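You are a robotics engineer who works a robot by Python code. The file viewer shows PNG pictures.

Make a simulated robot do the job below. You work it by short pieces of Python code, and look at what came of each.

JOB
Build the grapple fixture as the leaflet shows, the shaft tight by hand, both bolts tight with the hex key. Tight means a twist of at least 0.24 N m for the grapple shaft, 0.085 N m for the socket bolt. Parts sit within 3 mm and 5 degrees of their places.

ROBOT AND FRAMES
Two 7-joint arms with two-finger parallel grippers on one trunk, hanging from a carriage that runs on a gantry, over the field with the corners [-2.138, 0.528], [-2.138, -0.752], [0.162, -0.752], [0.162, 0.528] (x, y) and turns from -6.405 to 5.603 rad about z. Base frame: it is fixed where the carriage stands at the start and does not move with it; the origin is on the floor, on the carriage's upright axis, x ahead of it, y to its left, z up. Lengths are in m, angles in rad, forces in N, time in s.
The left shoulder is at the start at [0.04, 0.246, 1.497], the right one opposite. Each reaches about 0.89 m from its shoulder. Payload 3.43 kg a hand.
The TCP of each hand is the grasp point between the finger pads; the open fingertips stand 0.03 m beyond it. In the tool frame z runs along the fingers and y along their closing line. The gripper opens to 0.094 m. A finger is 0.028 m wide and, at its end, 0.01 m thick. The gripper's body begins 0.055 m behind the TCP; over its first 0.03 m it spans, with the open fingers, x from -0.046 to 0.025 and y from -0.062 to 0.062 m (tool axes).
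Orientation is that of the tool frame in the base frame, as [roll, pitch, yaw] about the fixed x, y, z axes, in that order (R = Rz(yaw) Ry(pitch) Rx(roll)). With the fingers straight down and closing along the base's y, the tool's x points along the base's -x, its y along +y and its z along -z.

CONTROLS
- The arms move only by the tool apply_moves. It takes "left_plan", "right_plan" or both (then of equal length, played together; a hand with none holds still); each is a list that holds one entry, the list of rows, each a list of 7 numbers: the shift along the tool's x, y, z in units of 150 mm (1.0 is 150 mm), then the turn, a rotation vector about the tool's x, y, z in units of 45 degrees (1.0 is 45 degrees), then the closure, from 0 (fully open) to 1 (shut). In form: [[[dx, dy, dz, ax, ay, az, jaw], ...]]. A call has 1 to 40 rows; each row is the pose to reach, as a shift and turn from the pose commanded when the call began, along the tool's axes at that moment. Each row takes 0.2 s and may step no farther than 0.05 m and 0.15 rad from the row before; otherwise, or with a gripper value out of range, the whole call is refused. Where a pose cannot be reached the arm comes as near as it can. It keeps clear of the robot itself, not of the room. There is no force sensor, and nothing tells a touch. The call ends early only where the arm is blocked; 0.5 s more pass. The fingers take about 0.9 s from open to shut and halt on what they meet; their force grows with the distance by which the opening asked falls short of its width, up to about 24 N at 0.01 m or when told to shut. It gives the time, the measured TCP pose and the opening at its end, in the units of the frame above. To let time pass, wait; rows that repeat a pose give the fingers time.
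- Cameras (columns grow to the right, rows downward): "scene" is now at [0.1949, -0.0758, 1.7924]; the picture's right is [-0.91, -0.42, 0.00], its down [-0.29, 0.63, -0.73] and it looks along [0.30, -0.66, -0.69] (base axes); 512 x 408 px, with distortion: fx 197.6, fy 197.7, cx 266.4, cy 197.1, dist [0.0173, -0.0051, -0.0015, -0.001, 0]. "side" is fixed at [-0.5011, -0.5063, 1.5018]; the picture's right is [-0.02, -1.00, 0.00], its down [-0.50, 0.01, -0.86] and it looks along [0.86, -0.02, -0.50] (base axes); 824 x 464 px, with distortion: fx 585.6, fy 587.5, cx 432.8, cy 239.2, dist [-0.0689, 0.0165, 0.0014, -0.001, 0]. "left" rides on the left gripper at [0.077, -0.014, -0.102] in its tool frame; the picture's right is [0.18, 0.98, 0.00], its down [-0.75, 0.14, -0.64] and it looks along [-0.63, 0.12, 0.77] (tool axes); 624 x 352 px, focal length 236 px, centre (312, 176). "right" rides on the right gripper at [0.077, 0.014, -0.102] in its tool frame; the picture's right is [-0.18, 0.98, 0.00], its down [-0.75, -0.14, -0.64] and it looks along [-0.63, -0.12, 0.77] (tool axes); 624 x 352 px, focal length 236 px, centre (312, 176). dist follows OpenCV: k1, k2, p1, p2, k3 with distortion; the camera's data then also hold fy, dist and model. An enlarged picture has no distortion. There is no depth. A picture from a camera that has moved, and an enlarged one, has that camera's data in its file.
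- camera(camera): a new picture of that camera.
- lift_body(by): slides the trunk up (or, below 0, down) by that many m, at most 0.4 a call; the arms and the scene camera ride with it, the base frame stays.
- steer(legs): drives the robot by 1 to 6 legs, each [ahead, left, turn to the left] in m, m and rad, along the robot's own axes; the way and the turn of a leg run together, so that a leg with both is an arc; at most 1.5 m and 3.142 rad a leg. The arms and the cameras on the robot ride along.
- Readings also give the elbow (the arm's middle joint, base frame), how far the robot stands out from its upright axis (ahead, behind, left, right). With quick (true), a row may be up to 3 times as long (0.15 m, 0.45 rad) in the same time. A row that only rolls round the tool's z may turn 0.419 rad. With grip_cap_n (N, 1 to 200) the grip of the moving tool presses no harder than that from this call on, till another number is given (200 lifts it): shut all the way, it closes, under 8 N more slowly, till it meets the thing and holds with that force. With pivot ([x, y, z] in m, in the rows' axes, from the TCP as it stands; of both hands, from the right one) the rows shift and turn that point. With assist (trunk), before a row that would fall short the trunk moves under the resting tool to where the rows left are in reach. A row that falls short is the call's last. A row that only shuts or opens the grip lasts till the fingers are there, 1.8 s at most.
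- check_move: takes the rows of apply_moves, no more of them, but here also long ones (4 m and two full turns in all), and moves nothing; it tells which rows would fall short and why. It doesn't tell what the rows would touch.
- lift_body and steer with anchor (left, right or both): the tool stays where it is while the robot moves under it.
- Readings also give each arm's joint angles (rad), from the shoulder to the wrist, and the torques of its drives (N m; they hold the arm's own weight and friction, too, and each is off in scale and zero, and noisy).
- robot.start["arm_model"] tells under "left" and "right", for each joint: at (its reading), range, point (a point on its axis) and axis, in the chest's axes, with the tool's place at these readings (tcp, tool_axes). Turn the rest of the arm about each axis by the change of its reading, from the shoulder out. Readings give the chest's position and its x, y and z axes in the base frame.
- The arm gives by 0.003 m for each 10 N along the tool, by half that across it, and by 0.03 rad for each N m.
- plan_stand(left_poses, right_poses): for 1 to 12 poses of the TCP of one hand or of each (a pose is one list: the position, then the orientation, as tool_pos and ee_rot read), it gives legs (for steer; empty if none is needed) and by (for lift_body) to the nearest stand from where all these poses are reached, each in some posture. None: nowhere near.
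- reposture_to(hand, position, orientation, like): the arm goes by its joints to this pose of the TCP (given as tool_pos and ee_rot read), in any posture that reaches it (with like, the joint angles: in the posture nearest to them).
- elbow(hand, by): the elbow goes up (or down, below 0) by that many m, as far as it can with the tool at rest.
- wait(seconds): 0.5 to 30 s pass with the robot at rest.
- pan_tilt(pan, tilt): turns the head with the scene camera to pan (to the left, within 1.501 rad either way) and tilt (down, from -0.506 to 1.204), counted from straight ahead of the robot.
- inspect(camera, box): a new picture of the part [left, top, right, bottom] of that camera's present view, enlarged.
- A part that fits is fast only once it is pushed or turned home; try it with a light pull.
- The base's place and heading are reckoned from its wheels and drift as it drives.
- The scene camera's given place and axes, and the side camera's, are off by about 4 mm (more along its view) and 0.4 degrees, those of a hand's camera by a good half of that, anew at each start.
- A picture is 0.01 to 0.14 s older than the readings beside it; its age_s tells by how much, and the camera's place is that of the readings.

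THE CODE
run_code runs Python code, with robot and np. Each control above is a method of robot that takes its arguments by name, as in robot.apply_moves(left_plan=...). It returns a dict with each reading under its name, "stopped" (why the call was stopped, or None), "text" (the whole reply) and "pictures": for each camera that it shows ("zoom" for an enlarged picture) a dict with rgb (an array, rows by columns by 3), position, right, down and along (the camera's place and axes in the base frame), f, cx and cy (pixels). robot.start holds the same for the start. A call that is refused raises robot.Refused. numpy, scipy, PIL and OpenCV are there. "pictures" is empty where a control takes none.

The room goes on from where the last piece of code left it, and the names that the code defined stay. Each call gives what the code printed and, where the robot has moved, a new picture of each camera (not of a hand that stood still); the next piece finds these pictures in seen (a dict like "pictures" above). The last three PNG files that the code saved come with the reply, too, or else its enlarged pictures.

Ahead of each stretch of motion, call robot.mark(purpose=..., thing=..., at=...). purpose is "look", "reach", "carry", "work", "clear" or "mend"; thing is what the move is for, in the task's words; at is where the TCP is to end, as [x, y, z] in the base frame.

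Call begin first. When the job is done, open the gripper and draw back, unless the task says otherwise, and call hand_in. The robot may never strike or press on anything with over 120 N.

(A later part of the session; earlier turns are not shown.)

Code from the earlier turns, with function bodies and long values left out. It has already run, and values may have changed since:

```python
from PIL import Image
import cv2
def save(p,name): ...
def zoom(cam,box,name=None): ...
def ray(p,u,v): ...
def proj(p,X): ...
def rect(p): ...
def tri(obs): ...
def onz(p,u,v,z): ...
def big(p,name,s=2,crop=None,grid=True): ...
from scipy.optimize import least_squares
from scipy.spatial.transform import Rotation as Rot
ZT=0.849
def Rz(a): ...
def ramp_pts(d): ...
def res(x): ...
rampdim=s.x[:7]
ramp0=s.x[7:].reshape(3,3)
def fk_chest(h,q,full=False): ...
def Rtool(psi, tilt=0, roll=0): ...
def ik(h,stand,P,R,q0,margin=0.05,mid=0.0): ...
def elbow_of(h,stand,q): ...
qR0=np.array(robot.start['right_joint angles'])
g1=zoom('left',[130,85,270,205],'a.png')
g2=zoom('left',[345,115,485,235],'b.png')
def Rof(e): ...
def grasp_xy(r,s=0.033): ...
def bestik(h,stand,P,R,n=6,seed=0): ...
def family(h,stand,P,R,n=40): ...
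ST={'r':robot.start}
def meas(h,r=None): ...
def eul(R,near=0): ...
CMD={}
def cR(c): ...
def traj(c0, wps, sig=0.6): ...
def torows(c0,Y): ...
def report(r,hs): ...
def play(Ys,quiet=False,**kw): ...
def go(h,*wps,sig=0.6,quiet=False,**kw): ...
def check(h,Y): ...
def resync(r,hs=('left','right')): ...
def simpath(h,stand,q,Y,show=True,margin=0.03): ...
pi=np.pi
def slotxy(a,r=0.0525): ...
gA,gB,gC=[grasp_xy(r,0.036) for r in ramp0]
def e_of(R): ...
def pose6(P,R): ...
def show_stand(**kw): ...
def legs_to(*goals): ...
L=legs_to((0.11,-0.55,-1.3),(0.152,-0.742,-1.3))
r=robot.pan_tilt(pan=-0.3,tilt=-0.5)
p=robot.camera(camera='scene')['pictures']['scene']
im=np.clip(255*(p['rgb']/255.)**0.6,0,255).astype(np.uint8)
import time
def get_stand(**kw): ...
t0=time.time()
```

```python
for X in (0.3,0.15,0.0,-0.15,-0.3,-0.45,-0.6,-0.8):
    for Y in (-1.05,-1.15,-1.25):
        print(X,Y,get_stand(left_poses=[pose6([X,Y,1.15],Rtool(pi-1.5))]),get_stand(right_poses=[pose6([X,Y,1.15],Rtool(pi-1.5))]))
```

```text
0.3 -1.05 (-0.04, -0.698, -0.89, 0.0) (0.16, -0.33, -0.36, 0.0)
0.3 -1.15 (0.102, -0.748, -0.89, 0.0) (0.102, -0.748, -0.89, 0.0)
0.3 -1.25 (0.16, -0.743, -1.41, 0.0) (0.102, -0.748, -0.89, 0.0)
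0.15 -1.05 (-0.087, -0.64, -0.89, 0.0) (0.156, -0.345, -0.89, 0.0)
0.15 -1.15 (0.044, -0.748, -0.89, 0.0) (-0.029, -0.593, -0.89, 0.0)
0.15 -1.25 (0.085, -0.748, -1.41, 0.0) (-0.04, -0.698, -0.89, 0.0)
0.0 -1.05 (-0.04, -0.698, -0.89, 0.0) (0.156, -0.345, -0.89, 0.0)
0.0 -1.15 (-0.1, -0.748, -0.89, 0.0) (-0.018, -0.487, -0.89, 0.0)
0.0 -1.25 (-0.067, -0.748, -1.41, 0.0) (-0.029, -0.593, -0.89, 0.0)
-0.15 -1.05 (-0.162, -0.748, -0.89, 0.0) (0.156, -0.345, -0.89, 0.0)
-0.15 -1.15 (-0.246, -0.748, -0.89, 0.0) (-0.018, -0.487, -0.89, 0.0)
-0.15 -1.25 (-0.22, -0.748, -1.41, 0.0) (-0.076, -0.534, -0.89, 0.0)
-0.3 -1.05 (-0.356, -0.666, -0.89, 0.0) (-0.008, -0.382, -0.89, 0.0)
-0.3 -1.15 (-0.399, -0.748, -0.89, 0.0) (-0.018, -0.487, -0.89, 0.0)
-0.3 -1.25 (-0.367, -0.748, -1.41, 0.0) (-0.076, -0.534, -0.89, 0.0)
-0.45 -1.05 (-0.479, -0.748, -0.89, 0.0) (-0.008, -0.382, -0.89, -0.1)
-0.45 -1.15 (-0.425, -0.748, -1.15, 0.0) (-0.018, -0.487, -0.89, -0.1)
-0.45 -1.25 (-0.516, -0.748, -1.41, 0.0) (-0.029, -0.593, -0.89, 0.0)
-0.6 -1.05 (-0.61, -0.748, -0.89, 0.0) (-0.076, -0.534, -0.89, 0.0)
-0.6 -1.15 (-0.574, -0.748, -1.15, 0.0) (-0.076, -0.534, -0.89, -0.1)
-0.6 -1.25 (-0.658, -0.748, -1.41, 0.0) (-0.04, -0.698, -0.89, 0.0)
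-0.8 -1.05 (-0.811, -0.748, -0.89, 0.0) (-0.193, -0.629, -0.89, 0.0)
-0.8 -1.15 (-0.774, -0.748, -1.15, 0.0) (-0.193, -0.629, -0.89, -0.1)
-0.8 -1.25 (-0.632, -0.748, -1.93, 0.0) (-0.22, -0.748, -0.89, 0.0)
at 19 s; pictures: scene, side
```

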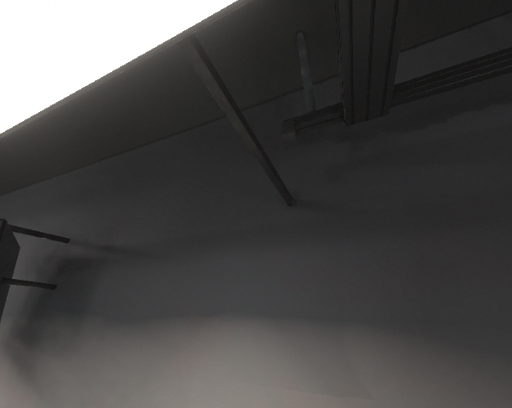

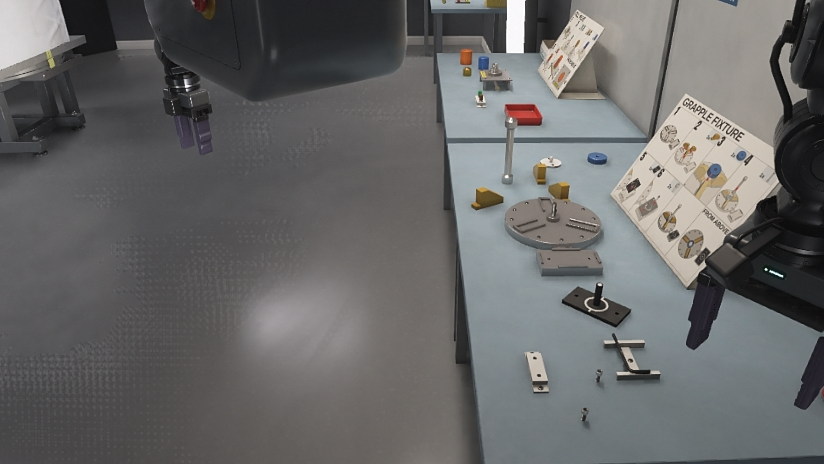

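```python
robot.mark(purpose="reach",thing="first ramp",at=[float(gA[0]),float(gA[1]),1.07])
r=robot.pan_tilt(pan=1.3,tilt=1.0);ST['r']=r
L=legs_to((-0.04,-0.338,-0.887),(-0.05,-0.750,-1.3));print(L)
r=robot.steer(legs=L)
print(r['robot x, y, heading'],r['stopped']);resync(r)
if not r['stopped']:
    x,y,th=r['robot x, y, heading']
    L=legs_to((0.158,-0.750,th));print(L)
    r=robot.steer(legs=L)
print(r['text'])
resync(r);print(CMD)
```

```text
[[-0.1292330357306876, -0.1476537926225765, 0.0], [0.36394220360740714, -0.19956196678153654, -0.41300000000000003]]
[-0.0545, -0.7393, -1.313] None
[[0.06452335279565906, 0.20274978901100468, 0.0]]
time_s: 26.5
left_tool_pos: [0.7753, -0.6684, 1.0701]
left_ee_rot: [3.139, 0.001, -1.059]
left_finger_gap: 0.0547
left_joint angles: [0.326, 2.007, -1.607, 1.948, -0.293, 0.054, -1.351]
left_joint torques: [-0.6, 18.19, 3.01, -1.2, 0.03, 0.1, 0.06]
left_elbow: [0.7019, -0.6045, 1.6066]
right_tool_pos: [-0.2762, -1.0606, 1.1591]
right_ee_rot: [-3.141, 0.0, 1.83]
right_finger_gap: 0.094
right_joint angles: [0.141, 2.147, -0.995, 2.332, -0.607, -0.037, 1.965]
right_joint torques: [3.95, 17.46, 3.99, 0.3, 0.0, 0.23, -0.1]
right_elbow: [-0.3591, -0.9201, 1.6625]
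trunk travel left (down, up): [-0.651, 0.13]
robot x, y, heading: [0.1562, -0.7476, -1.314]
stands out: [0.247, 0.094, 0.674, 0.617]
chest position: [0.1571, -0.7486, 1.4982]
chest axes: [[0.2579, -0.9662, 0.0], [0.9662, 0.2579, 0.0001], [-0.0001, 0.0, 1.0]]
head pan, tilt: [1.302, 1.002]
{'left': array([ 0.7753, -0.6684,  1.0701,  2.0826,  0.001 ,  0.0026,  0.055 ]), 'right': array([-0.2762, -1.0606,  1.1591, -1.3116, -0.    , -0.0006,  0.094 ])}
at 26 s; pictures: scene, right, left, side
```

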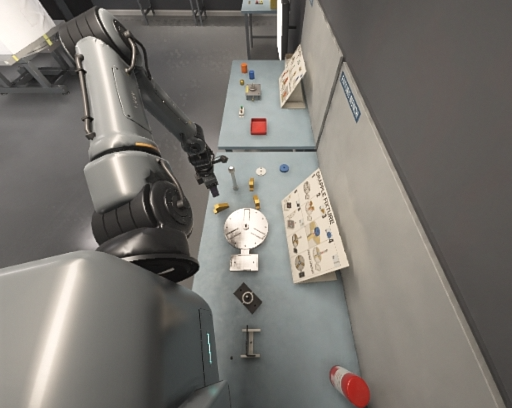

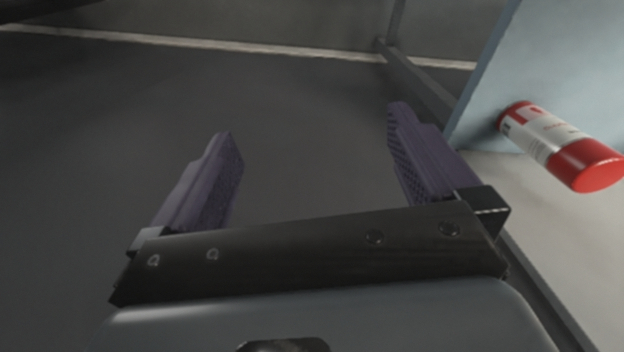

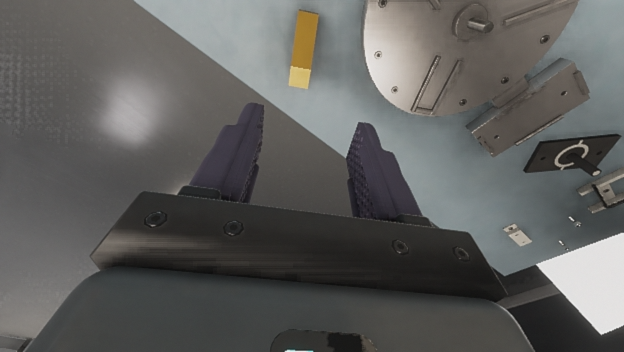

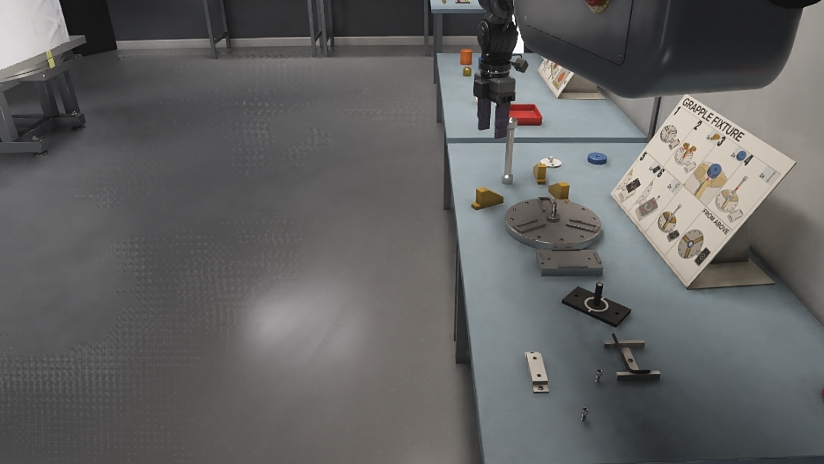

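```python
def camtool(p,h='left'):
    P,R=meas(h);return R.T@(p['position']-P),R.T@np.array([p['right'],p['down'],p['along']]).T
h1a=zoom('left',[255,0,355,100],'a.png')
h1b=zoom('left',[355,0,590,125],'b.png')
print(camtool(h1a),h1a['position'],h1a['along'],h1a['f'],h1b['f'])
for p in (seen['left'],robot.camera(camera='left')['pictures']['left']): print(repr(p['position']),p['along'].tolist())
v1=zoom('scene',[205,155,300,280],'c.png')
```

```text
(array([ 0.0765, -0.0158, -0.1009]), array([[ 0.1848, -0.7543, -0.63  ],
       [ 0.9827,  0.1426,  0.1175],
       [ 0.0013, -0.6408,  0.7677]])) [ 0.8268 -0.7273  1.1709] [-0.4131  0.4914 -0.7668] 831.0 626.8
array([ 0.8268, -0.7273,  1.1709]) [-0.4131, 0.4914, -0.7668]
array([ 0.8268, -0.7273,  1.1709]) [-0.4131, 0.4914, -0.7668]
at 26 s; pictures: a.png, b.png, c.png
```

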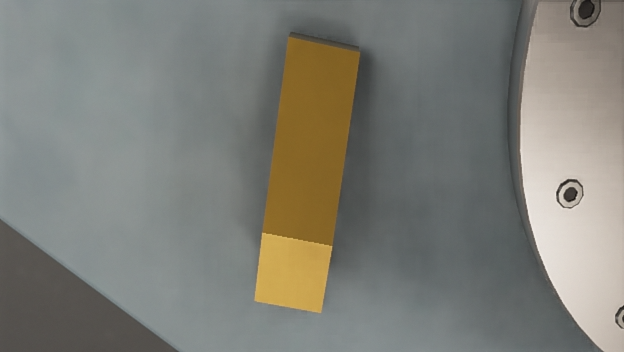

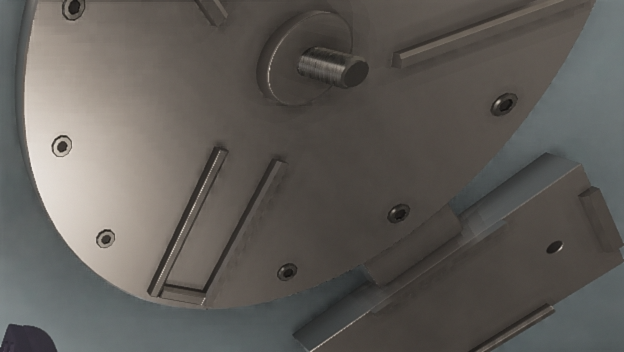

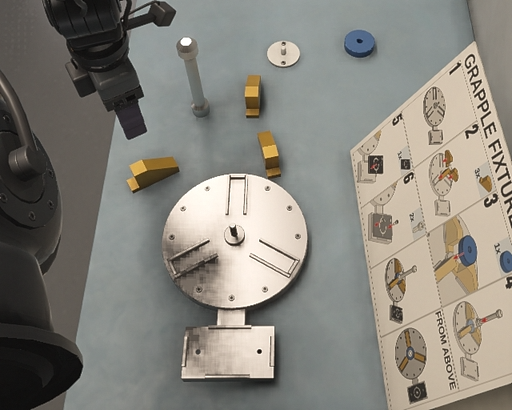

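```python
def enh(p,name,s=2,gam=0.6,marks=None,crop=None):
    im=np.clip(255*(p['rgb']/255.)**gam,0,255).astype(np.uint8)
    x0=y0=0
    if crop: x0,y0,x1,y1=crop;im=im[y0:y1,x0:x1]
    im=cv2.resize(im,None,fx=s,fy=s,interpolation=cv2.INTER_CUBIC)
    if marks is not None:
        for m in np.reshape(marks,(-1,2)):
            cv2.circle(im,(int(round(((m[0]-x0+.5)*s-.5)*16)),int(round(((m[1]-y0+.5)*s-.5)*16))),24,(255,0,0),-1,cv2.LINE_AA,4)
    Image.fromarray(im).save(name)
g3=zoom('left',[215,95,310,155]);g4=zoom('left',[305,115,400,175])
enh(g3,'a.png');enh(g4,'b.png')
print(g3['f'],g3['cx'],g3['cy'],g4['f'],g4['cx'],g4['cy'],seen['left']['f'],seen['left']['cx'],seen['left']['cy'])
```

```text
1385.0 602.4 475.2 1385.0 74.4 357.9 236.1 312.0 176.0
at 26 s; pictures: a.png, b.png
```

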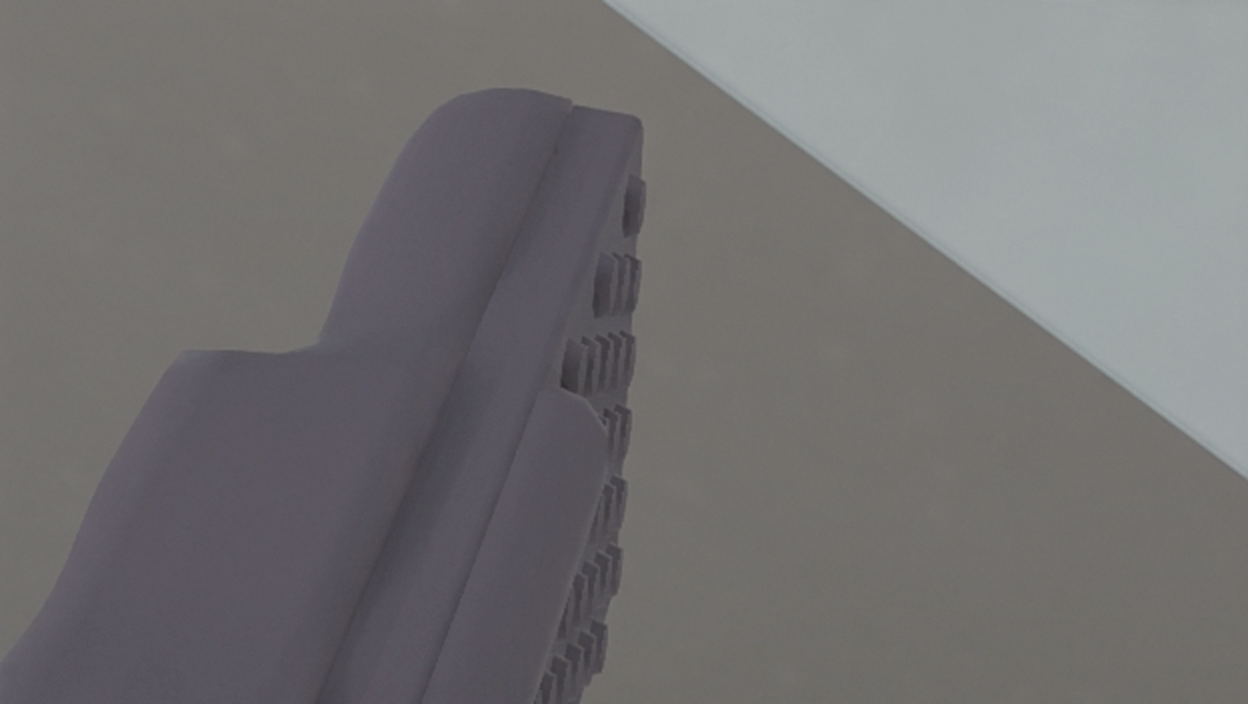

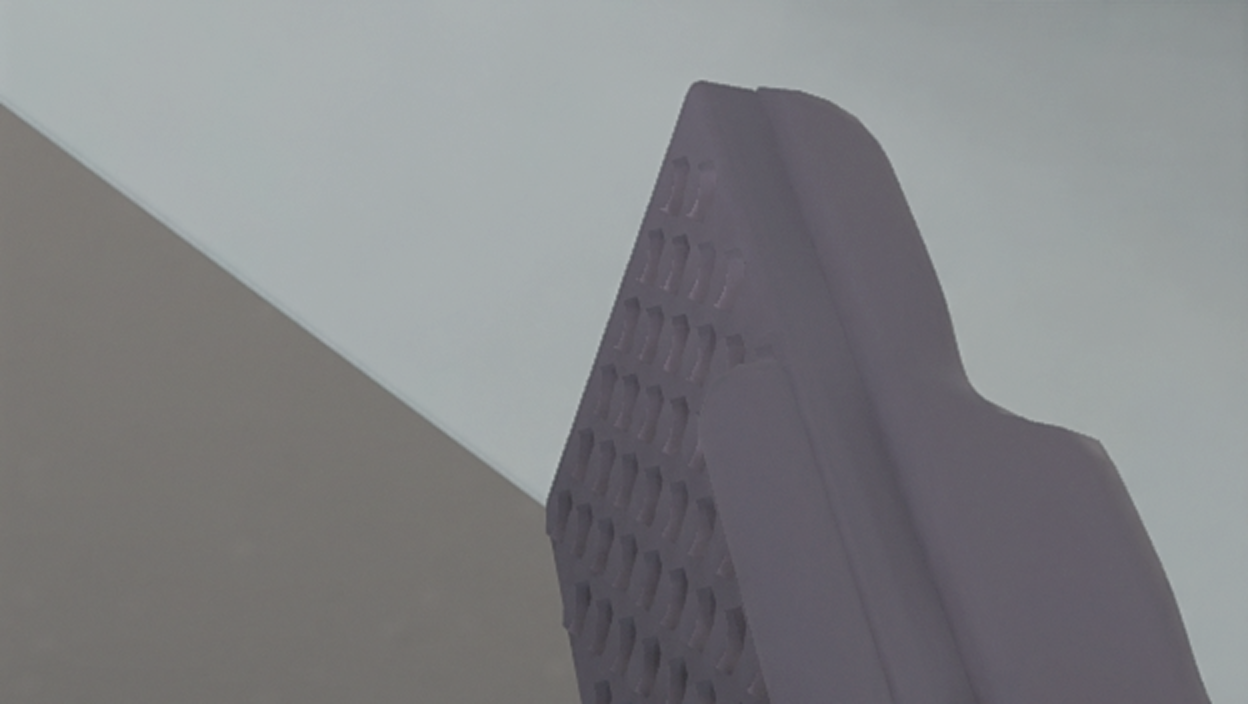

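```python
def mount(a,sg):
    b=np.radians(40)
    right=np.array([sg*np.sin(a),np.cos(a),0]);along=np.array([-np.sin(b)*np.cos(a),sg*np.sin(b)*np.sin(a),np.cos(b)])
    return np.array([right,np.cross(along,right),along]).T
MN={'left':(np.array([0.0768,-0.0144,-0.102]),mount(0.186,1)),'right':(np.array([0.0768,0.0144,-0.102]),mount(0.186,-1))}
def Rc(p):
    M=np.array([p['right'],p['down'],p['along']]).T;U,_,V=np.linalg.svd(M);return U@V
def tool_from(p,h):
    t,M=MN[h];R=Rc(p)@M.T;return p['position']-R@t,R
DEL={'left':np.zeros(6),'right':np.zeros(6)}   # true mount = nominal + shift (tool axes), turn (tool axes)
def camT(p,h,d=None):
    d=DEL[h] if d is None else d;t,M=MN[h];M=Rot.from_rotvec(d[3:]).as_matrix()@M
    return dict(p,position=t+d[:3],right=M[:,0],down=M[:,1],along=M[:,2])
def camW(p,h,d=None):
    P,R=tool_from(p,h);c=camT(p,h,d)
    return dict(p,position=P+R@c['position'],right=R@c['right'],down=R@c['down'],along=R@c['along'])
for h in('left','right'):
    for rr,pp in((robot.start,robot.start['pictures'][h]),(ST['r'],seen[h])):
        P,R=tool_from(pp,h);Pm,Rm=meas(h,rr);print(h,(R.T@(Pm-P)*1000).round(2),(Rot.from_matrix(R.T@Rm).as_rotvec()*1000).round(1))
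FOBS={'left':[(g3,.0547,1,-1,(643/2,115/2)),(g4,.0547,1,1,(692/2,77/2)),(g4,.0547,-1,1,(545/2,507/2)),(g1,.094,1,-1,(795/2,81/2)),(g1,.094,-1,-1,(804/2,324/2)),(g2,.094,1,1,(472/2,71/2)),(g2,.094,-1,1,(380/2,279/2))]}
def fres(h,d,off,w):
    r=[]
    for p,g,sx,sy,uv in FOBS[h]:
        r+=list((proj(camT(p,h,d),[sx*w/2,sy*(g/2+off),0.03])-uv)/p['f']*0.15/0.00015)
    return r
def res(x): return np.r_[fres('left',x[:6],x[6],x[7]),x[:3]/0.002,x[3:6]/0.004,(x[6]-.001)/0.002,(x[7]-.028)/0.001]
s=least_squares(res,[0,0,0,0,0,0,.001,.028],x_scale=1e-3);print(s.x*1000,s.fun.round(1))
print(np.sqrt(np.diag(np.linalg.inv(s.jac.T@s.jac)))*1000)
DEL['left']=s.x[:6]
cw=camW(h1a,'left')
oA={'top0L':(255,301),'top0R':(322,313),'top1L':(262,233),'top1R':(332,245.5),'tail1L':(288.5,37.5),'tail1R':(360,52),'tail0L':(291,32),'tail0R':(359,46)}
P=ramp_pts(rampdim)
for sw in (0,1):
    def res(x): return np.concatenate([proj(cw,Rz(x[3])@P[k[:-1]+({'L':'R','R':'L'}[k[-1]] if sw else k[-1])]+x[:3])-uv for k,uv in oA.items()])
    s=least_squares(res,[.76,-.63,.85,-1.05]);print(s.x,np.std(s.fun))
cw=camW(h1b,'left')
for uv in [(73,7),(62,146),(105.5,239),(287,272),(399,214),(505,104)]: print(onz(cw,*uv,0.8685))
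```

```text
left [ 0.08 -0.9   0.16] [0.8 0.8 0.3]
left [ 0.09  1.57 -1.29] [-1.7 -2.3 -0.1]
right [-1.23  1.83  0.42] [ 1.6 -0.1 -1.1]
right [ 0.78  1.52 -0.08] [-0.1  0.1  1.8]
[-2.5725  2.7115  1.3441 -0.3879 -0.5659 -0.8349  1.0282 27.7268] [-0.2  0.5  0.6  0.2  0.1  0.1  0.1 -0.3  0.2 -0.  -0.2 -0.4 -0.5 -0.1 -1.3  1.4  0.7 -0.1 -0.1 -0.2  0.  -0.3]
[0.6148 0.5283 0.7426 3.0037 3.6684 1.8054 0.2148 0.195 ]
[ 0.7671 -0.6324  0.8517 -1.0484] 0.3982721750049182
[ 0.7601 -0.6239  0.7947 -1.0214] 47.713270711822865
[ 0.7548 -0.7585  0.8685]
[ 0.7196 -0.7238  0.8685]
[ 0.6717 -0.7108  0.8685]
[ 0.5891 -0.7586  0.8685]
[ 0.5758 -0.8065  0.8685]
[ 0.5889 -0.8546  0.8685]
at 26 s; pictures: none, as the robot has not moved
```

```python
def now(h,show=True):
    p=robot.camera(camera=h)['pictures'][h];P,R=tool_from(p,h);e=eul(R,CMD[h][3])
    if show: print(h,'cam-TCP',P,e,'minus cmd mm',((P-CMD[h][:3])*1000).round(2),'mrad',((e-CMD[h][3:6])*1000).round(1))
    return np.r_[P,e]
CMD['left'][:6]=now('left');CMD['right'][:6]=now('right')
rA=np.array([0.7671,-0.6324,-1.0484]);gA=grasp_xy(rA,0.036)
robot.mark(purpose="reach",thing="first ramp",at=[*map(float,gA),0.893])
go('left',([*gA,0.94,pi+rA[2],0,0,.055],0.035),([*gA,0.893,pi+rA[2],0,0,.055],0.02))
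now('left')
h2a=zoom('left',[240,20,400,200],'a.png')
h2b=zoom('left',[430,0,624,200],'b.png')
```

```text
left cam-TCP [ 0.7766 -0.6675  1.0688] [ 2.0825 -0.0013  0.0009] minus cmd mm [ 1.33  0.85 -1.29] mrad [-0.1 -2.3 -1.7]
right cam-TCP [-0.2775 -1.0617  1.159 ] [-1.3098  0.0001 -0.0007] minus cmd mm [-1.27 -1.14 -0.08] mrad [ 1.8  0.1 -0.1]
left P [ 0.7855 -0.6661  0.9177] eul [2.0926 0.005  0.0126] err mm [ 0.4 -2.5 24.7] gap 0.0547
   q [0.264, 1.566, -1.698, 1.529, -0.138, 0.051, -1.314] tq [0.76, 19.45, 1.85, 0.44, -0.02, -0.16, -0.07] elbow [0.7323, -0.6424, 1.4671]
   t 28.3 chest [0.1593, -0.7481, 1.4976] stopped stopped in row 8 (left hand): the arm was blocked; the commanded pose is now the measured one
time_s: 28.3
left_tool_pos: [0.7855, -0.6661, 0.9177]
left_ee_rot: [3.129, 0.005, -1.049]
left_finger_gap: 0.0547
left_joint angles: [0.264, 1.566, -1.698, 1.529, -0.138, 0.051, -1.314]
left_joint torques: [0.76, 19.45, 1.85, 0.44, -0.02, -0.16, -0.07]
left_elbow: [0.7323, -0.6424, 1.4671]
right_tool_pos: [-0.2779, -1.062, 1.1607]
right_ee_rot: [-3.141, 0.0, 1.83]
right_finger_gap: 0.094
right_joint angles: [0.141, 2.147, -0.995, 2.332, -0.607, -0.037, 1.965]
right_joint torques: [3.94, 17.7, 4.11, 0.43, 0.01, 0.27, -0.12]
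right_elbow: [-0.3592, -0.9208, 1.6617]
left joints allow a turn about the tool's z of: [1.571, -4.189]
trunk travel left (down, up): [-0.651, 0.13]
robot x, y, heading: [0.1571, -0.7494, -1.305]
stands out: [0.247, 0.094, 0.685, 0.617]
chest position: [0.1593, -0.7481, 1.4976]
chest axes: [[0.2579, -0.9662, 0.0], [0.9662, 0.2579, 0.0001], [-0.0001, -0.0001, 1.0]]
head pan, tilt: [1.302, 1.002]
stopped in row 8 (left hand): the arm was blocked; the commanded pose is now the measured one
left cam-TCP [ 0.7858 -0.6654  0.9194] [2.0915 0.0039 0.0137] minus cmd mm [ 0.73 -1.79 26.41] mrad [-1.7  3.9 13.7]
at 28 s; pictures: scene, left, side, a.png, b.png
```

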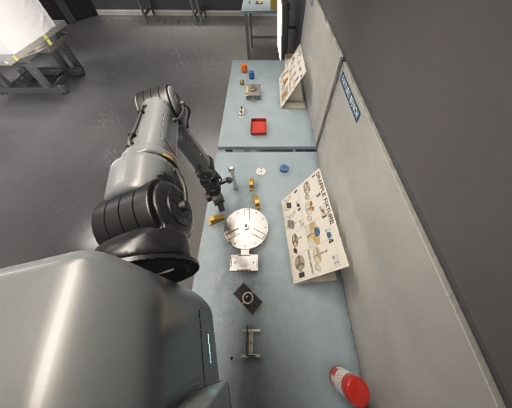

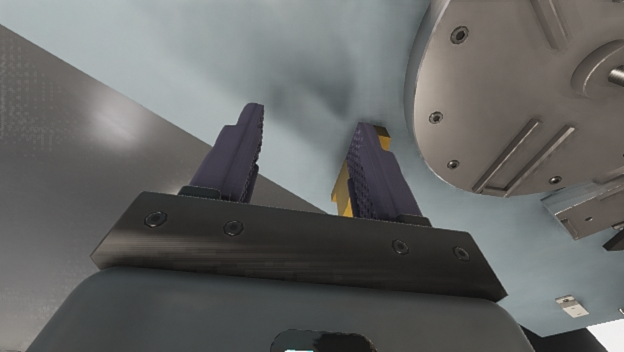

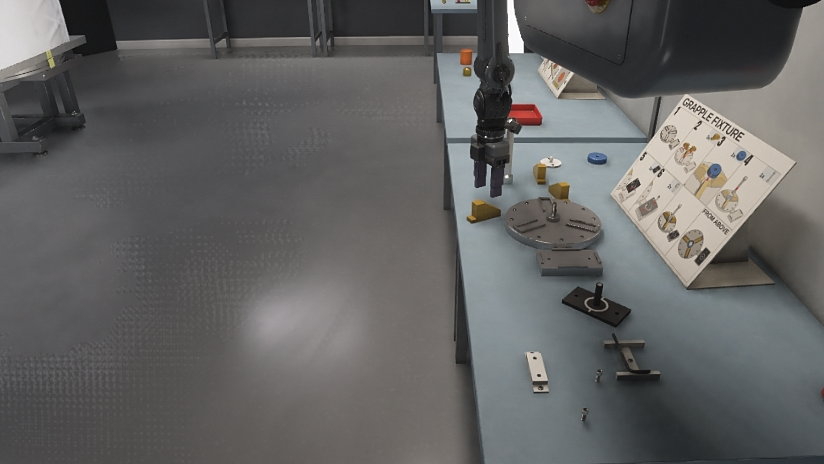

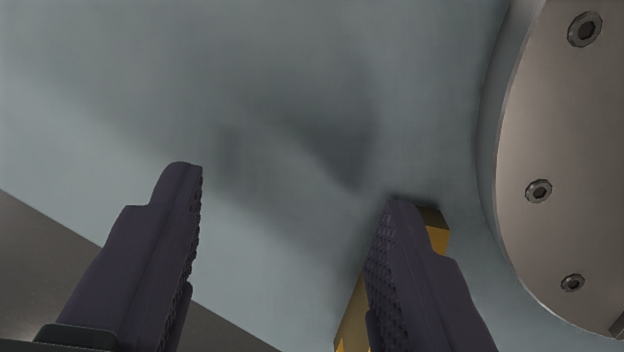

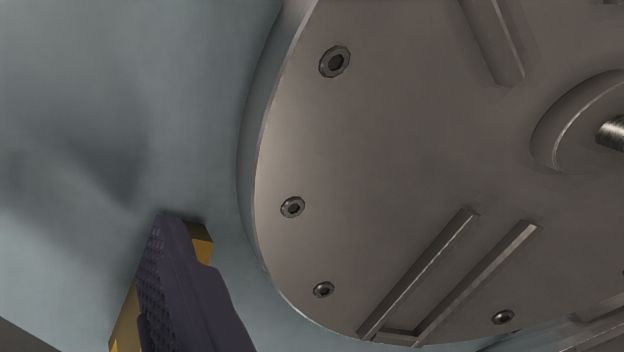

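```python
resync(ST['r'],['left']);CMD['left'][:6]=now('left')
zA2=zoom('side',[455,165,535,230],'a.png')
v2=zoom('scene',[195,185,255,235],'b.png')
now('left')
r=robot.camera(camera='left');print(r['text'])
```

```text
left cam-TCP [ 0.7858 -0.6654  0.9194] [2.0915 0.0039 0.0137] minus cmd mm [0.29 0.71 1.71] mrad [-1.1 -1.1  1.1]
left cam-TCP [ 0.7858 -0.6654  0.9194] [2.0915 0.0039 0.0137] minus cmd mm [0. 0. 0.] mrad [0. 0. 0.]
taken
at 28 s; pictures: a.png, b.png
```

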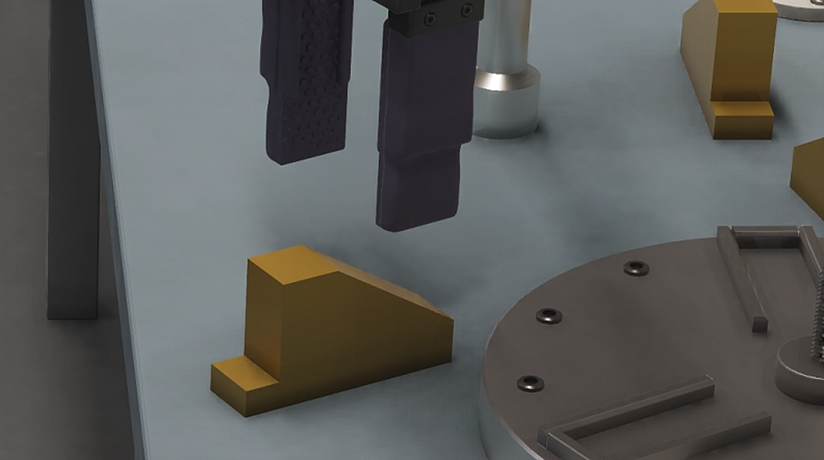

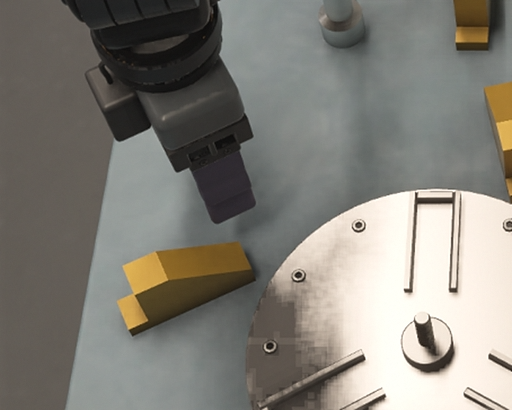

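```python
def fit_ramp(p,o,x0,z=None):
    P=ramp_pts(rampdim)
    def res(x): return np.concatenate([proj(p,Rz(x[2])@P[k]+[x[0],x[1],z if z else x[3]])-uv for k,uv in o.items()])
    s=least_squares(res,x0 if z else [*x0,.85]);return s.x,np.std(s.fun)
oA2={'toe0L':(211,391),'toe0R':(246,417),'toe1L':(211,362),'toe1R':(246,389),'inR':(279,381),'top0L':(248,259),'top0R':(285,285),'top1L':(301,245),'top1R':(339,271),'tail1R':(454,319),'tail0R':(452,361)}
print(fit_ramp(zA2,oA2,[.7,-.6,-1],ZT), ramp0[0])
stand=(0.157,-0.7486,-1.31,1.4982)
c0=np.array([0.7766,-0.6675,1.0688,2.0825,0,0,.055])
Y=traj(c0,[([*gA,0.94,pi+rA[2],0,0,.055],0.035),([*gA,0.893,pi+rA[2],0,0,.055],0.02)])
Q,e=simpath('left',stand,np.array([0.326,2.007,-1.607,1.948,-0.293,0.054,-1.351]),Y)
print(np.c_[Y[:,:3],Q]);print(np.array(torows(c0,Y)))
```

```text
(array([ 0.6931, -0.612 , -1.0855]), np.float64(0.8001992860400908)) [ 0.7597 -0.6278 -1.0446]
[[ 0.777  -0.6673  1.0627  0.3248  1.9876 -1.617   1.9299 -0.2829  0.0497 -1.3535]
 [ 0.7787 -0.6665  1.0364  0.3235  1.9122 -1.6437  1.8688 -0.2548  0.035  -1.3515]
 [ 0.7811 -0.6654  1.0002  0.3196  1.8078 -1.6781  1.7764 -0.2151  0.024  -1.3452]
 [ 0.7834 -0.6643  0.964   0.3118  1.7024 -1.7087  1.6738 -0.1749  0.0238 -1.3338]
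 [ 0.7848 -0.6637  0.9337  0.3015  1.6129 -1.7303  1.5809 -0.142   0.0302 -1.3205]
 [ 0.7851 -0.6636  0.9116  0.2914  1.5465 -1.7429  1.5099 -0.1193  0.0372 -1.3094]
 [ 0.7851 -0.6636  0.8965  0.2832  1.5006 -1.75    1.459  -0.1044  0.0438 -1.3012]
 [ 0.7851 -0.6636  0.893   0.2812  1.49   -1.7514  1.447  -0.1011  0.0455 -1.2992]]
[[ 0.0002 -0.0029  0.0404  0.      0.     -0.0006  0.4149]
 [ 0.0012 -0.0156  0.2157  0.      0.     -0.0034  0.4149]
 [ 0.0026 -0.033   0.4573  0.      0.     -0.0072  0.4149]
 [ 0.004  -0.05    0.6988  0.      0.     -0.011   0.4149]
 [ 0.0048 -0.0603  0.9006  0.      0.     -0.0133  0.4149]
 [ 0.0049 -0.0619  1.0483  0.      0.     -0.0136  0.4149]
 [ 0.0049 -0.0619  1.1488  0.      0.     -0.0136  0.4149]
 [ 0.0049 -0.0619  1.172   0.      0.     -0.0136  0.4149]]
at 28 s; pictures: none, as the robot has not moved
```

```python
def jac(h,q):
    p,r,pts,axs=fk_chest(h,q,True);return np.r_[np.cross(axs,p-pts).T,0.3*axs.T]
for q in Q[[0,3,5,7]]:
    U,S,V=np.linalg.svd(jac('left',q));print(S,V[-1].round(2))
c0=np.array([0.3362,-0.4148,1.162,0,0,0,.094])
YR=traj(c0,[([0.19,-0.50,1.16,0,0,0,0.094],0.03)],sig=0.8)
print(simpath('right',(0,0,0,1.4986),qR0,YR)[0][-1])
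# tool offset per 0.1 s lag of each joint in the descent
dq=(Q[3]-Q[2])/0.2;J=Rz(stand[2])@jac('left',Q[3])[:3]
for i in range(7): print(i+1,(-J[:,i]*dq[i]*0.1*1000).round(1))
r=robot.check_move(left_plan=[torows(CMD['left'],traj(CMD['left'],[([*CMD['left'][:2],0.95,*CMD['left'][3:]],0.01)]))])
print({k:v for k,v in r.items() if k!='pictures'})
```

```text
[0.922  0.8896 0.3136 0.2572 0.1512 0.1271] [-0.79 -0.01  0.44  0.01  0.38  0.04  0.2 ]
[0.9964 0.9424 0.3072 0.2542 0.1441 0.13  ] [ 0.75  0.01 -0.64 -0.   -0.12 -0.01 -0.09]
[1.0291 0.9706 0.3076 0.2517 0.1373 0.1341] [ 0.7  -0.   -0.72  0.    0.02  0.    0.02]
[1.0389 0.9807 0.3084 0.251  0.1374 0.1328] [ 0.67 -0.01 -0.74  0.    0.07  0.    0.06]
[ 0.1465  2.1448 -0.9991  2.3343 -0.6099 -0.0405  1.9653]
1 [ 0.5 -2.   0.2]
2 [24.9 13.  19.1]
3 [ 2.5 -8.5  0.8]
4 [-26.8  -8.1  -2. ]
5 [-1.5  5.2 -0. ]
6 [-0. -0. -0.]
7 [ 0. -0.  0.]
{'stopped': None, 'text': 'every row is in reach', 'every row is in reach': ''}
at 28 s; pictures: scene, side
```

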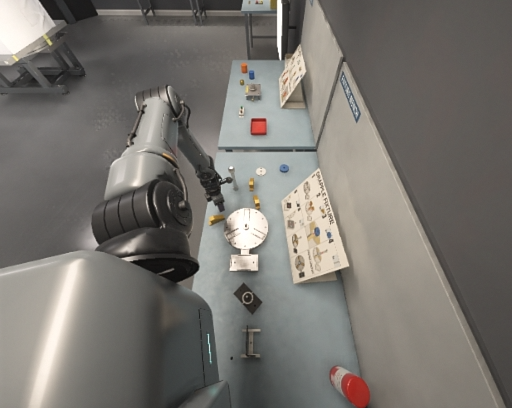

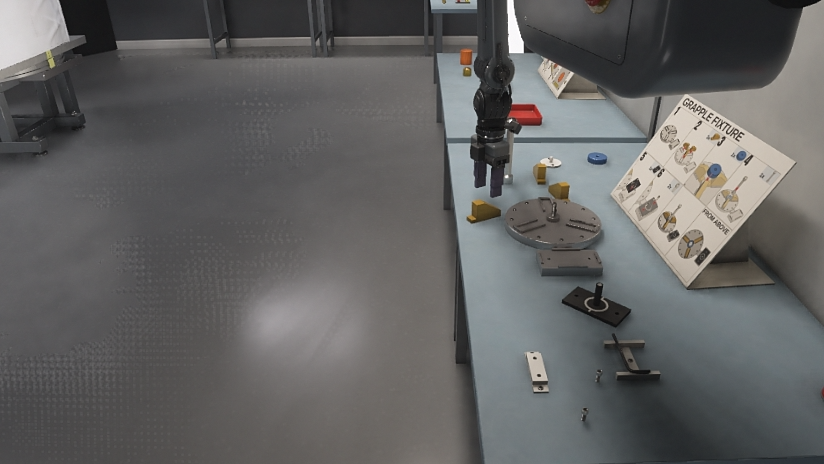

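```python
rA=np.array([0.7005,-0.6166,-1.089]);gA=grasp_xy(rA,0.036)
robot.mark(purpose="mend",thing="first ramp",at=[*map(float,gA),0.945])
c=CMD['left']
go('left',([c[0],c[1],0.945,c[3],0,0,.06],0.01),([*gA,0.945,pi+rA[2],0,0,.07],0.02))
now('left')
h3a=zoom('left',[240,40,400,200],'a.png')
h3b=zoom('left',[370,0,624,160],'b.png')
```

```text
left P [ 0.7162 -0.6504  0.9448] eul [ 2.0516 -0.005  -0.0046] err mm [-1.  -1.9 -0.2] gap 0.0698
   q [0.208, 1.658, -1.735, 1.81, -0.042, -0.161, -1.36] tq [-0.54, 17.25, -0.16, 0.44, -0.15, 0.09, 0.08] elbow [0.7326, -0.6327, 1.4957]
   t 30.1 chest [0.1592, -0.7482, 1.4977] stopped None
left cam-TCP [ 0.7157 -0.6502  0.9449] [ 2.0491 -0.0052 -0.0054] minus cmd mm [-1.48 -1.66 -0.07] mrad [-3.5 -5.2 -5.4]
at 30 s; pictures: scene, left, side, a.png, b.png
```

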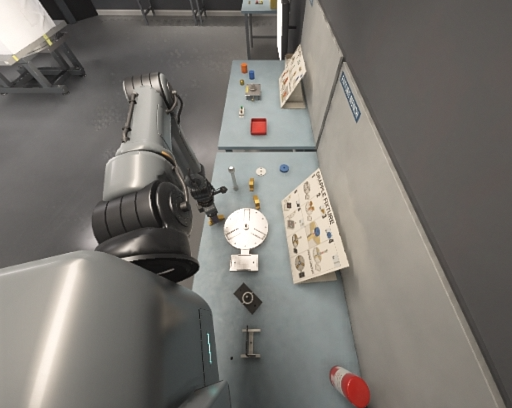

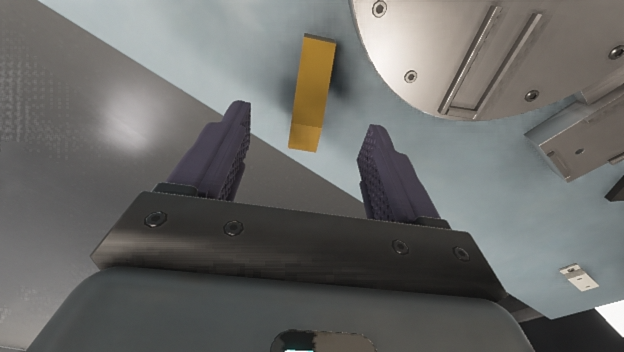

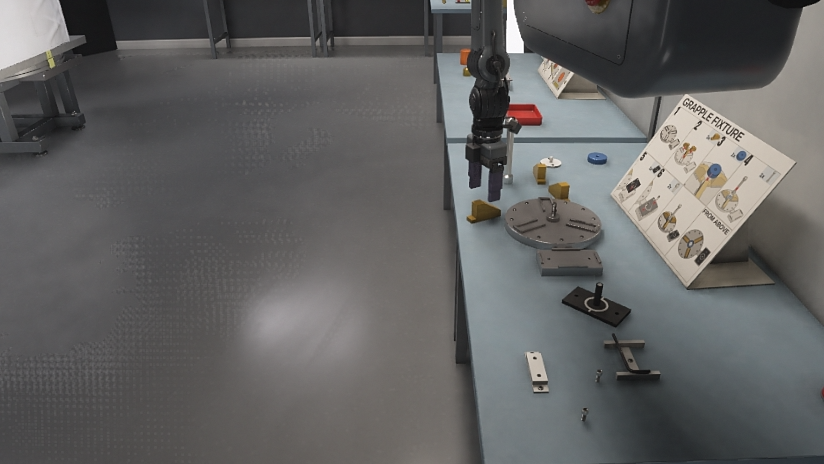

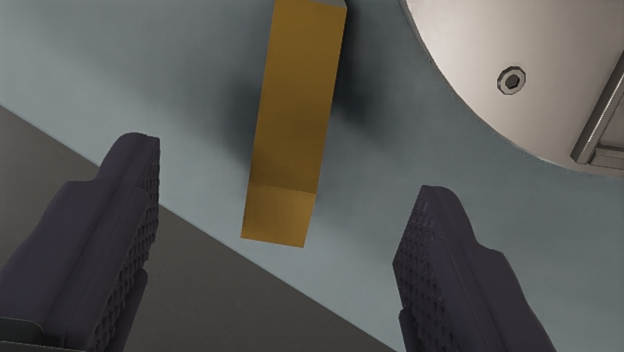

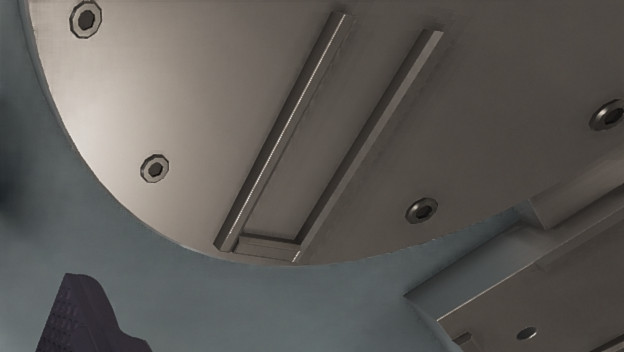

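```python
print(fit_ramp(camW(h3a,'left'),{'top0L':(241,238),'top0R':(304,248),'top1L':(249,183),'top1R':(316,193),'tail1R':(347,7)},rA))
SOBS=[(h1b,{30:(73,7),60:(62,146),90:(105.5,239),150:(287,272),180:(399,214),210:(505,104)}),
(h2b,{30:(334,62),60:(293,207),90:(323,289),150:(503,317)}),
(h3b,{60:(86,19),90:(155,168),150:(421,211),180:(607,115)})]
for k in (30,60,90,150,180):
    X,e=tri([(camW(p,'left'),*o[k]) for p,o in SOBS if k in o]);print(k,X,(e*1000).round(2))
def zat(h,Xs,pad=6,minw=104):
    p=robot.camera(camera=h)['pictures'][h];c=camW(p,h) if h in MN else p
    uv=proj(c,np.reshape(Xs,(-1,3)));lo=uv.min(0)-pad;hi=uv.max(0)+pad;H,W=p['rgb'].shape[:2]
    m=(lo+hi)/2;w=max(hi[0]-lo[0],(hi[1]-lo[1])*W/H,minw);w=min(w,W);hh=w*H/W
    x0=np.clip(m[0]-w/2,0,W-w);y0=np.clip(m[1]-hh/2,0,H-hh)
    return zoom(h,[int(x0),int(y0),int(x0+w),int(y0+hh)])
def tiles(h,box=None,w=156):
    H=352;W=624;hh=w*H//W;out=[]
    x0,y0,x1,y1=box or (0,0,W,200)
    for y in np.linspace(y0,max(y0,y1-hh),max(1,int(np.ceil((y1-y0-8)/(hh-8))))):
        for x in np.linspace(x0,max(x0,x1-w),max(1,int(np.ceil((x1-x0-8)/(w-8))))):
            x=int(min(x,W-w));out.append(zoom(h,[x,int(y),x+w,int(y)+hh]))
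    return out
def ortho(ps,h,O,ex,ey,sx,sy,ppm=8000):
    nx,ny=int(sx*ppm),int(sy*ppm)
    a,b=np.meshgrid((np.arange(nx)+.5-nx/2)/ppm,-(np.arange(ny)+.5-ny/2)/ppm)
    X=np.array(O)+a[...,None]*np.array(ex)+b[...,None]*np.array(ey)
    out=np.zeros((ny,nx,3),np.uint8);best=np.zeros((ny,nx))
    for p in ps:
        c=camW(p,h) if h in MN else p
        uv=(proj(c,X)-.5).astype(np.float32);H,W=p['rgb'].shape[:2]
        m=np.minimum(np.minimum(uv[...,0]+1,W-uv[...,0]),np.minimum(uv[...,1]+1,H-uv[...,1]))
        im=cv2.remap(p['rgb'],uv[...,0],uv[...,1],cv2.INTER_CUBIC,borderMode=cv2.BORDER_REPLICATE)
        k=m>best;out[k]=im[k];best[k]=m[k]
    return out
def oshow(im,name,ppm=8000,step=0.01,gam=0.7,lines=None):
    im=np.ascontiguousarray(np.clip(255*(im/255.)**gam,0,255).astype(np.uint8));ny,nx=im.shape[:2]
    for i in range(-30,31):
        for j in range(-30,31):
            x=int(round(nx/2+i*step*ppm-.5));y=int(round(ny/2-j*step*ppm-.5))
            if 0<=x<nx and 0<=y<ny: cv2.drawMarker(im,(x,y),(255,0,0) if i or j else (0,255,0),cv2.MARKER_CROSS,7,1)
    if name: Image.fromarray(im).save(name)
    return im
T3=tiles('left',(250,0,624,190))
def u(a): return np.array([np.cos(a),np.sin(a),0])
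C0=np.array([0.672,-0.8064])
oshow(ortho(T3,'left',np.r_[C0,0.868]+0.06*u(2.094),u(2.094),u(2.094+pi/2),0.12,0.06),'a.png')
```

```text
(array([ 0.6994, -0.6173, -1.087 ,  0.8524]), np.float64(0.48860413771502403))
30 [ 0.7559 -0.758   0.8734] [0.05 0.05]
60 [ 0.7204 -0.724   0.8723] [0.45 0.47 0.77]
90 [ 0.6732 -0.7112  0.8723] [0.4  0.49 0.84]
150 [ 0.5932 -0.758   0.8742] [0.31 0.19 0.45]
180 [ 0.5794 -0.8053  0.873 ] [0.1 0.1]
at 30 s; pictures: a.png
```

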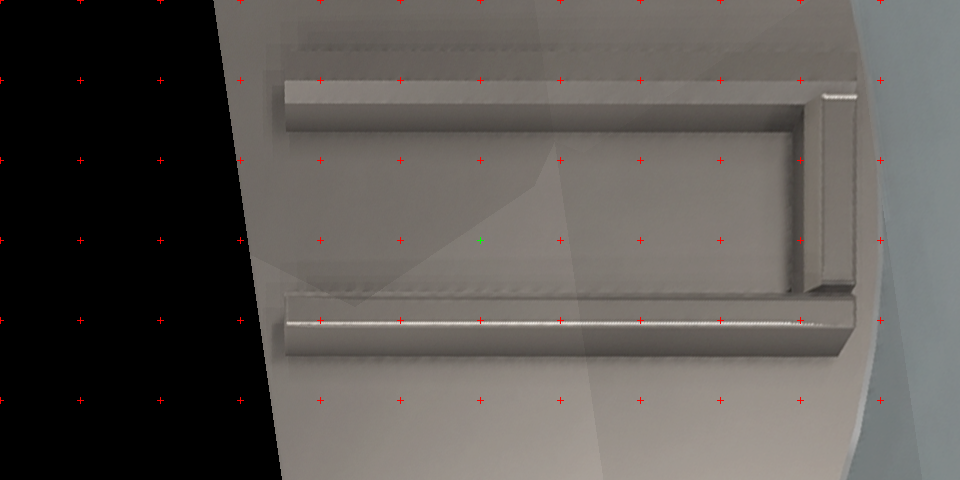

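```python
rA=np.array([0.6994,-0.6173,-1.087]);gA=grasp_xy(rA,0.036)
robot.mark(purpose="reach",thing="first ramp",at=[*map(float,gA),0.894])
go('left',([gA[0]+.001,gA[1]+.001,0.894,pi+rA[2]+.003,0.003,0.003,.066],0.009))
now('left')
T4=tiles('left',(250,0,624,200))
```

```text
left P [ 0.7156 -0.6483  0.891 ] eul [ 2.0576 -0.004  -0.0036] err mm [-1.5 -0.1 -3. ] gap 0.0667
   q [0.18, 1.501, -1.744, 1.639, -0.005, -0.14, -1.332] tq [-0.98, 17.41, 0.54, 0.74, 0.11, 0.03, 0.09] elbow [0.7328, -0.6394, 1.4431]
   t 32.1 chest [0.1592, -0.7482, 1.4977] stopped None
left cam-TCP [ 0.7158 -0.6469  0.8915] [ 2.0572 -0.0046 -0.004 ] minus cmd mm [-1.3   1.31 -2.51] mrad [-0.4 -7.6 -7. ]
at 32 s; pictures: scene, left, side, 169_zoom.png, 170_zoom.png, 171_zoom.png
```

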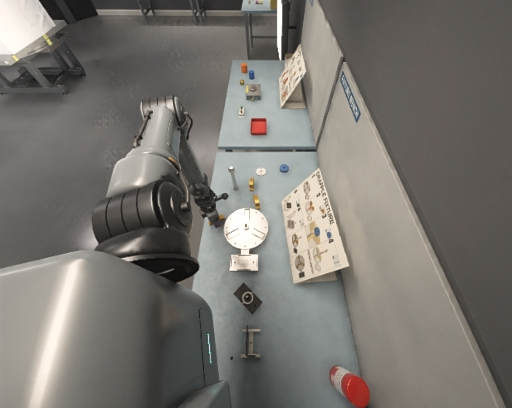

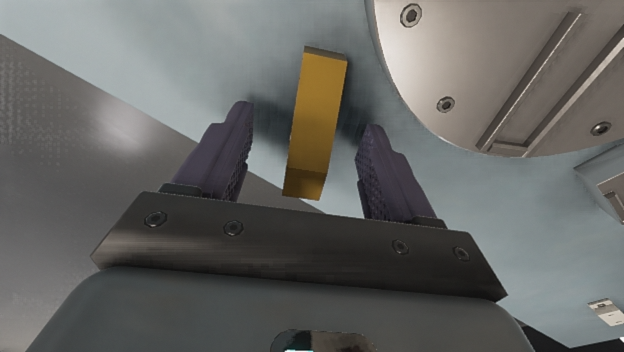

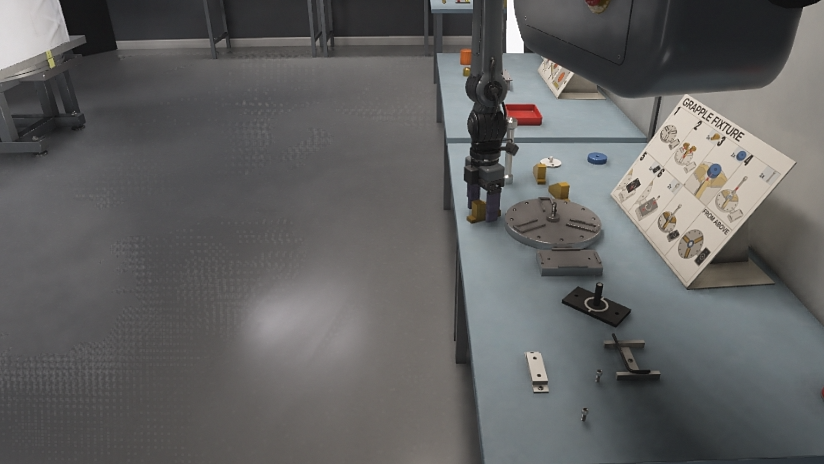

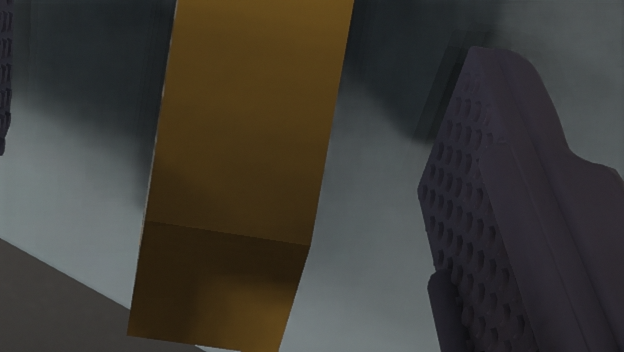

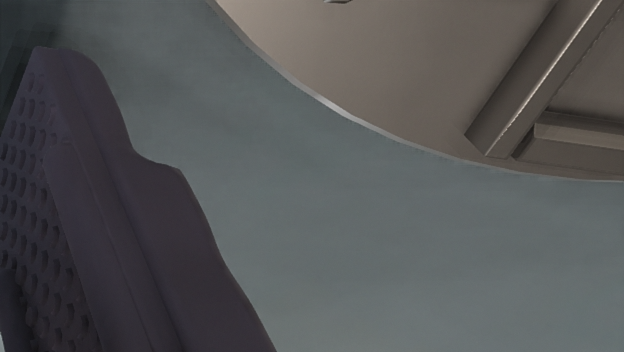

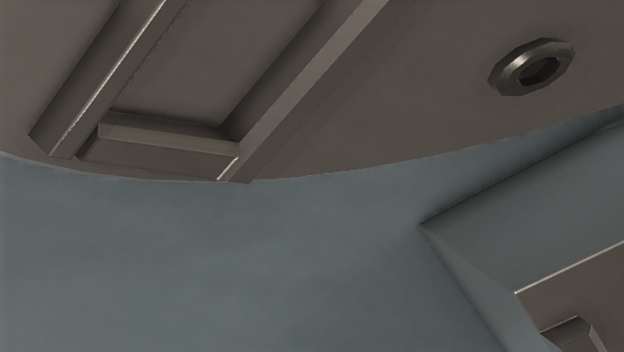

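```python
h4a=zoom('left',[250,35,380,210]);enh(h4a,'a.png',gam=0.8)
h4b=zoom('left',[380,0,624,165]);enh(h4b,'b.png',gam=0.8)
def fkw(h,r):
    P,R=fk_chest(h,r[h+'_joint angles']);A=np.array(r['chest axes']).T
    return np.r_[A@P+r['chest position'],eul(A@R,CMD[h][3])]
for q in ([0.326,2.007,-1.607,1.948,-0.293,0.054,-1.351],[0.264,1.566,-1.698,1.529,-0.138,0.051,-1.314],[0.208,1.658,-1.735,1.81,-0.042,-0.161,-1.36],[0.18,1.501,-1.744,1.639,-0.005,-0.14,-1.332]):
    print(fkw('left',{**ST['r'],'left_joint angles':q}))
```

```text
[ 0.7775 -0.6687  1.0691  2.083   0.0001  0.0022]
[ 0.7861 -0.6666  0.9181  2.0929  0.0048  0.0135]
[ 0.7163 -0.6501  0.944   2.0502 -0.0042 -0.0066]
[ 0.7165 -0.648   0.8912  2.0577 -0.0028 -0.0025]
at 32 s; pictures: a.png, b.png
```

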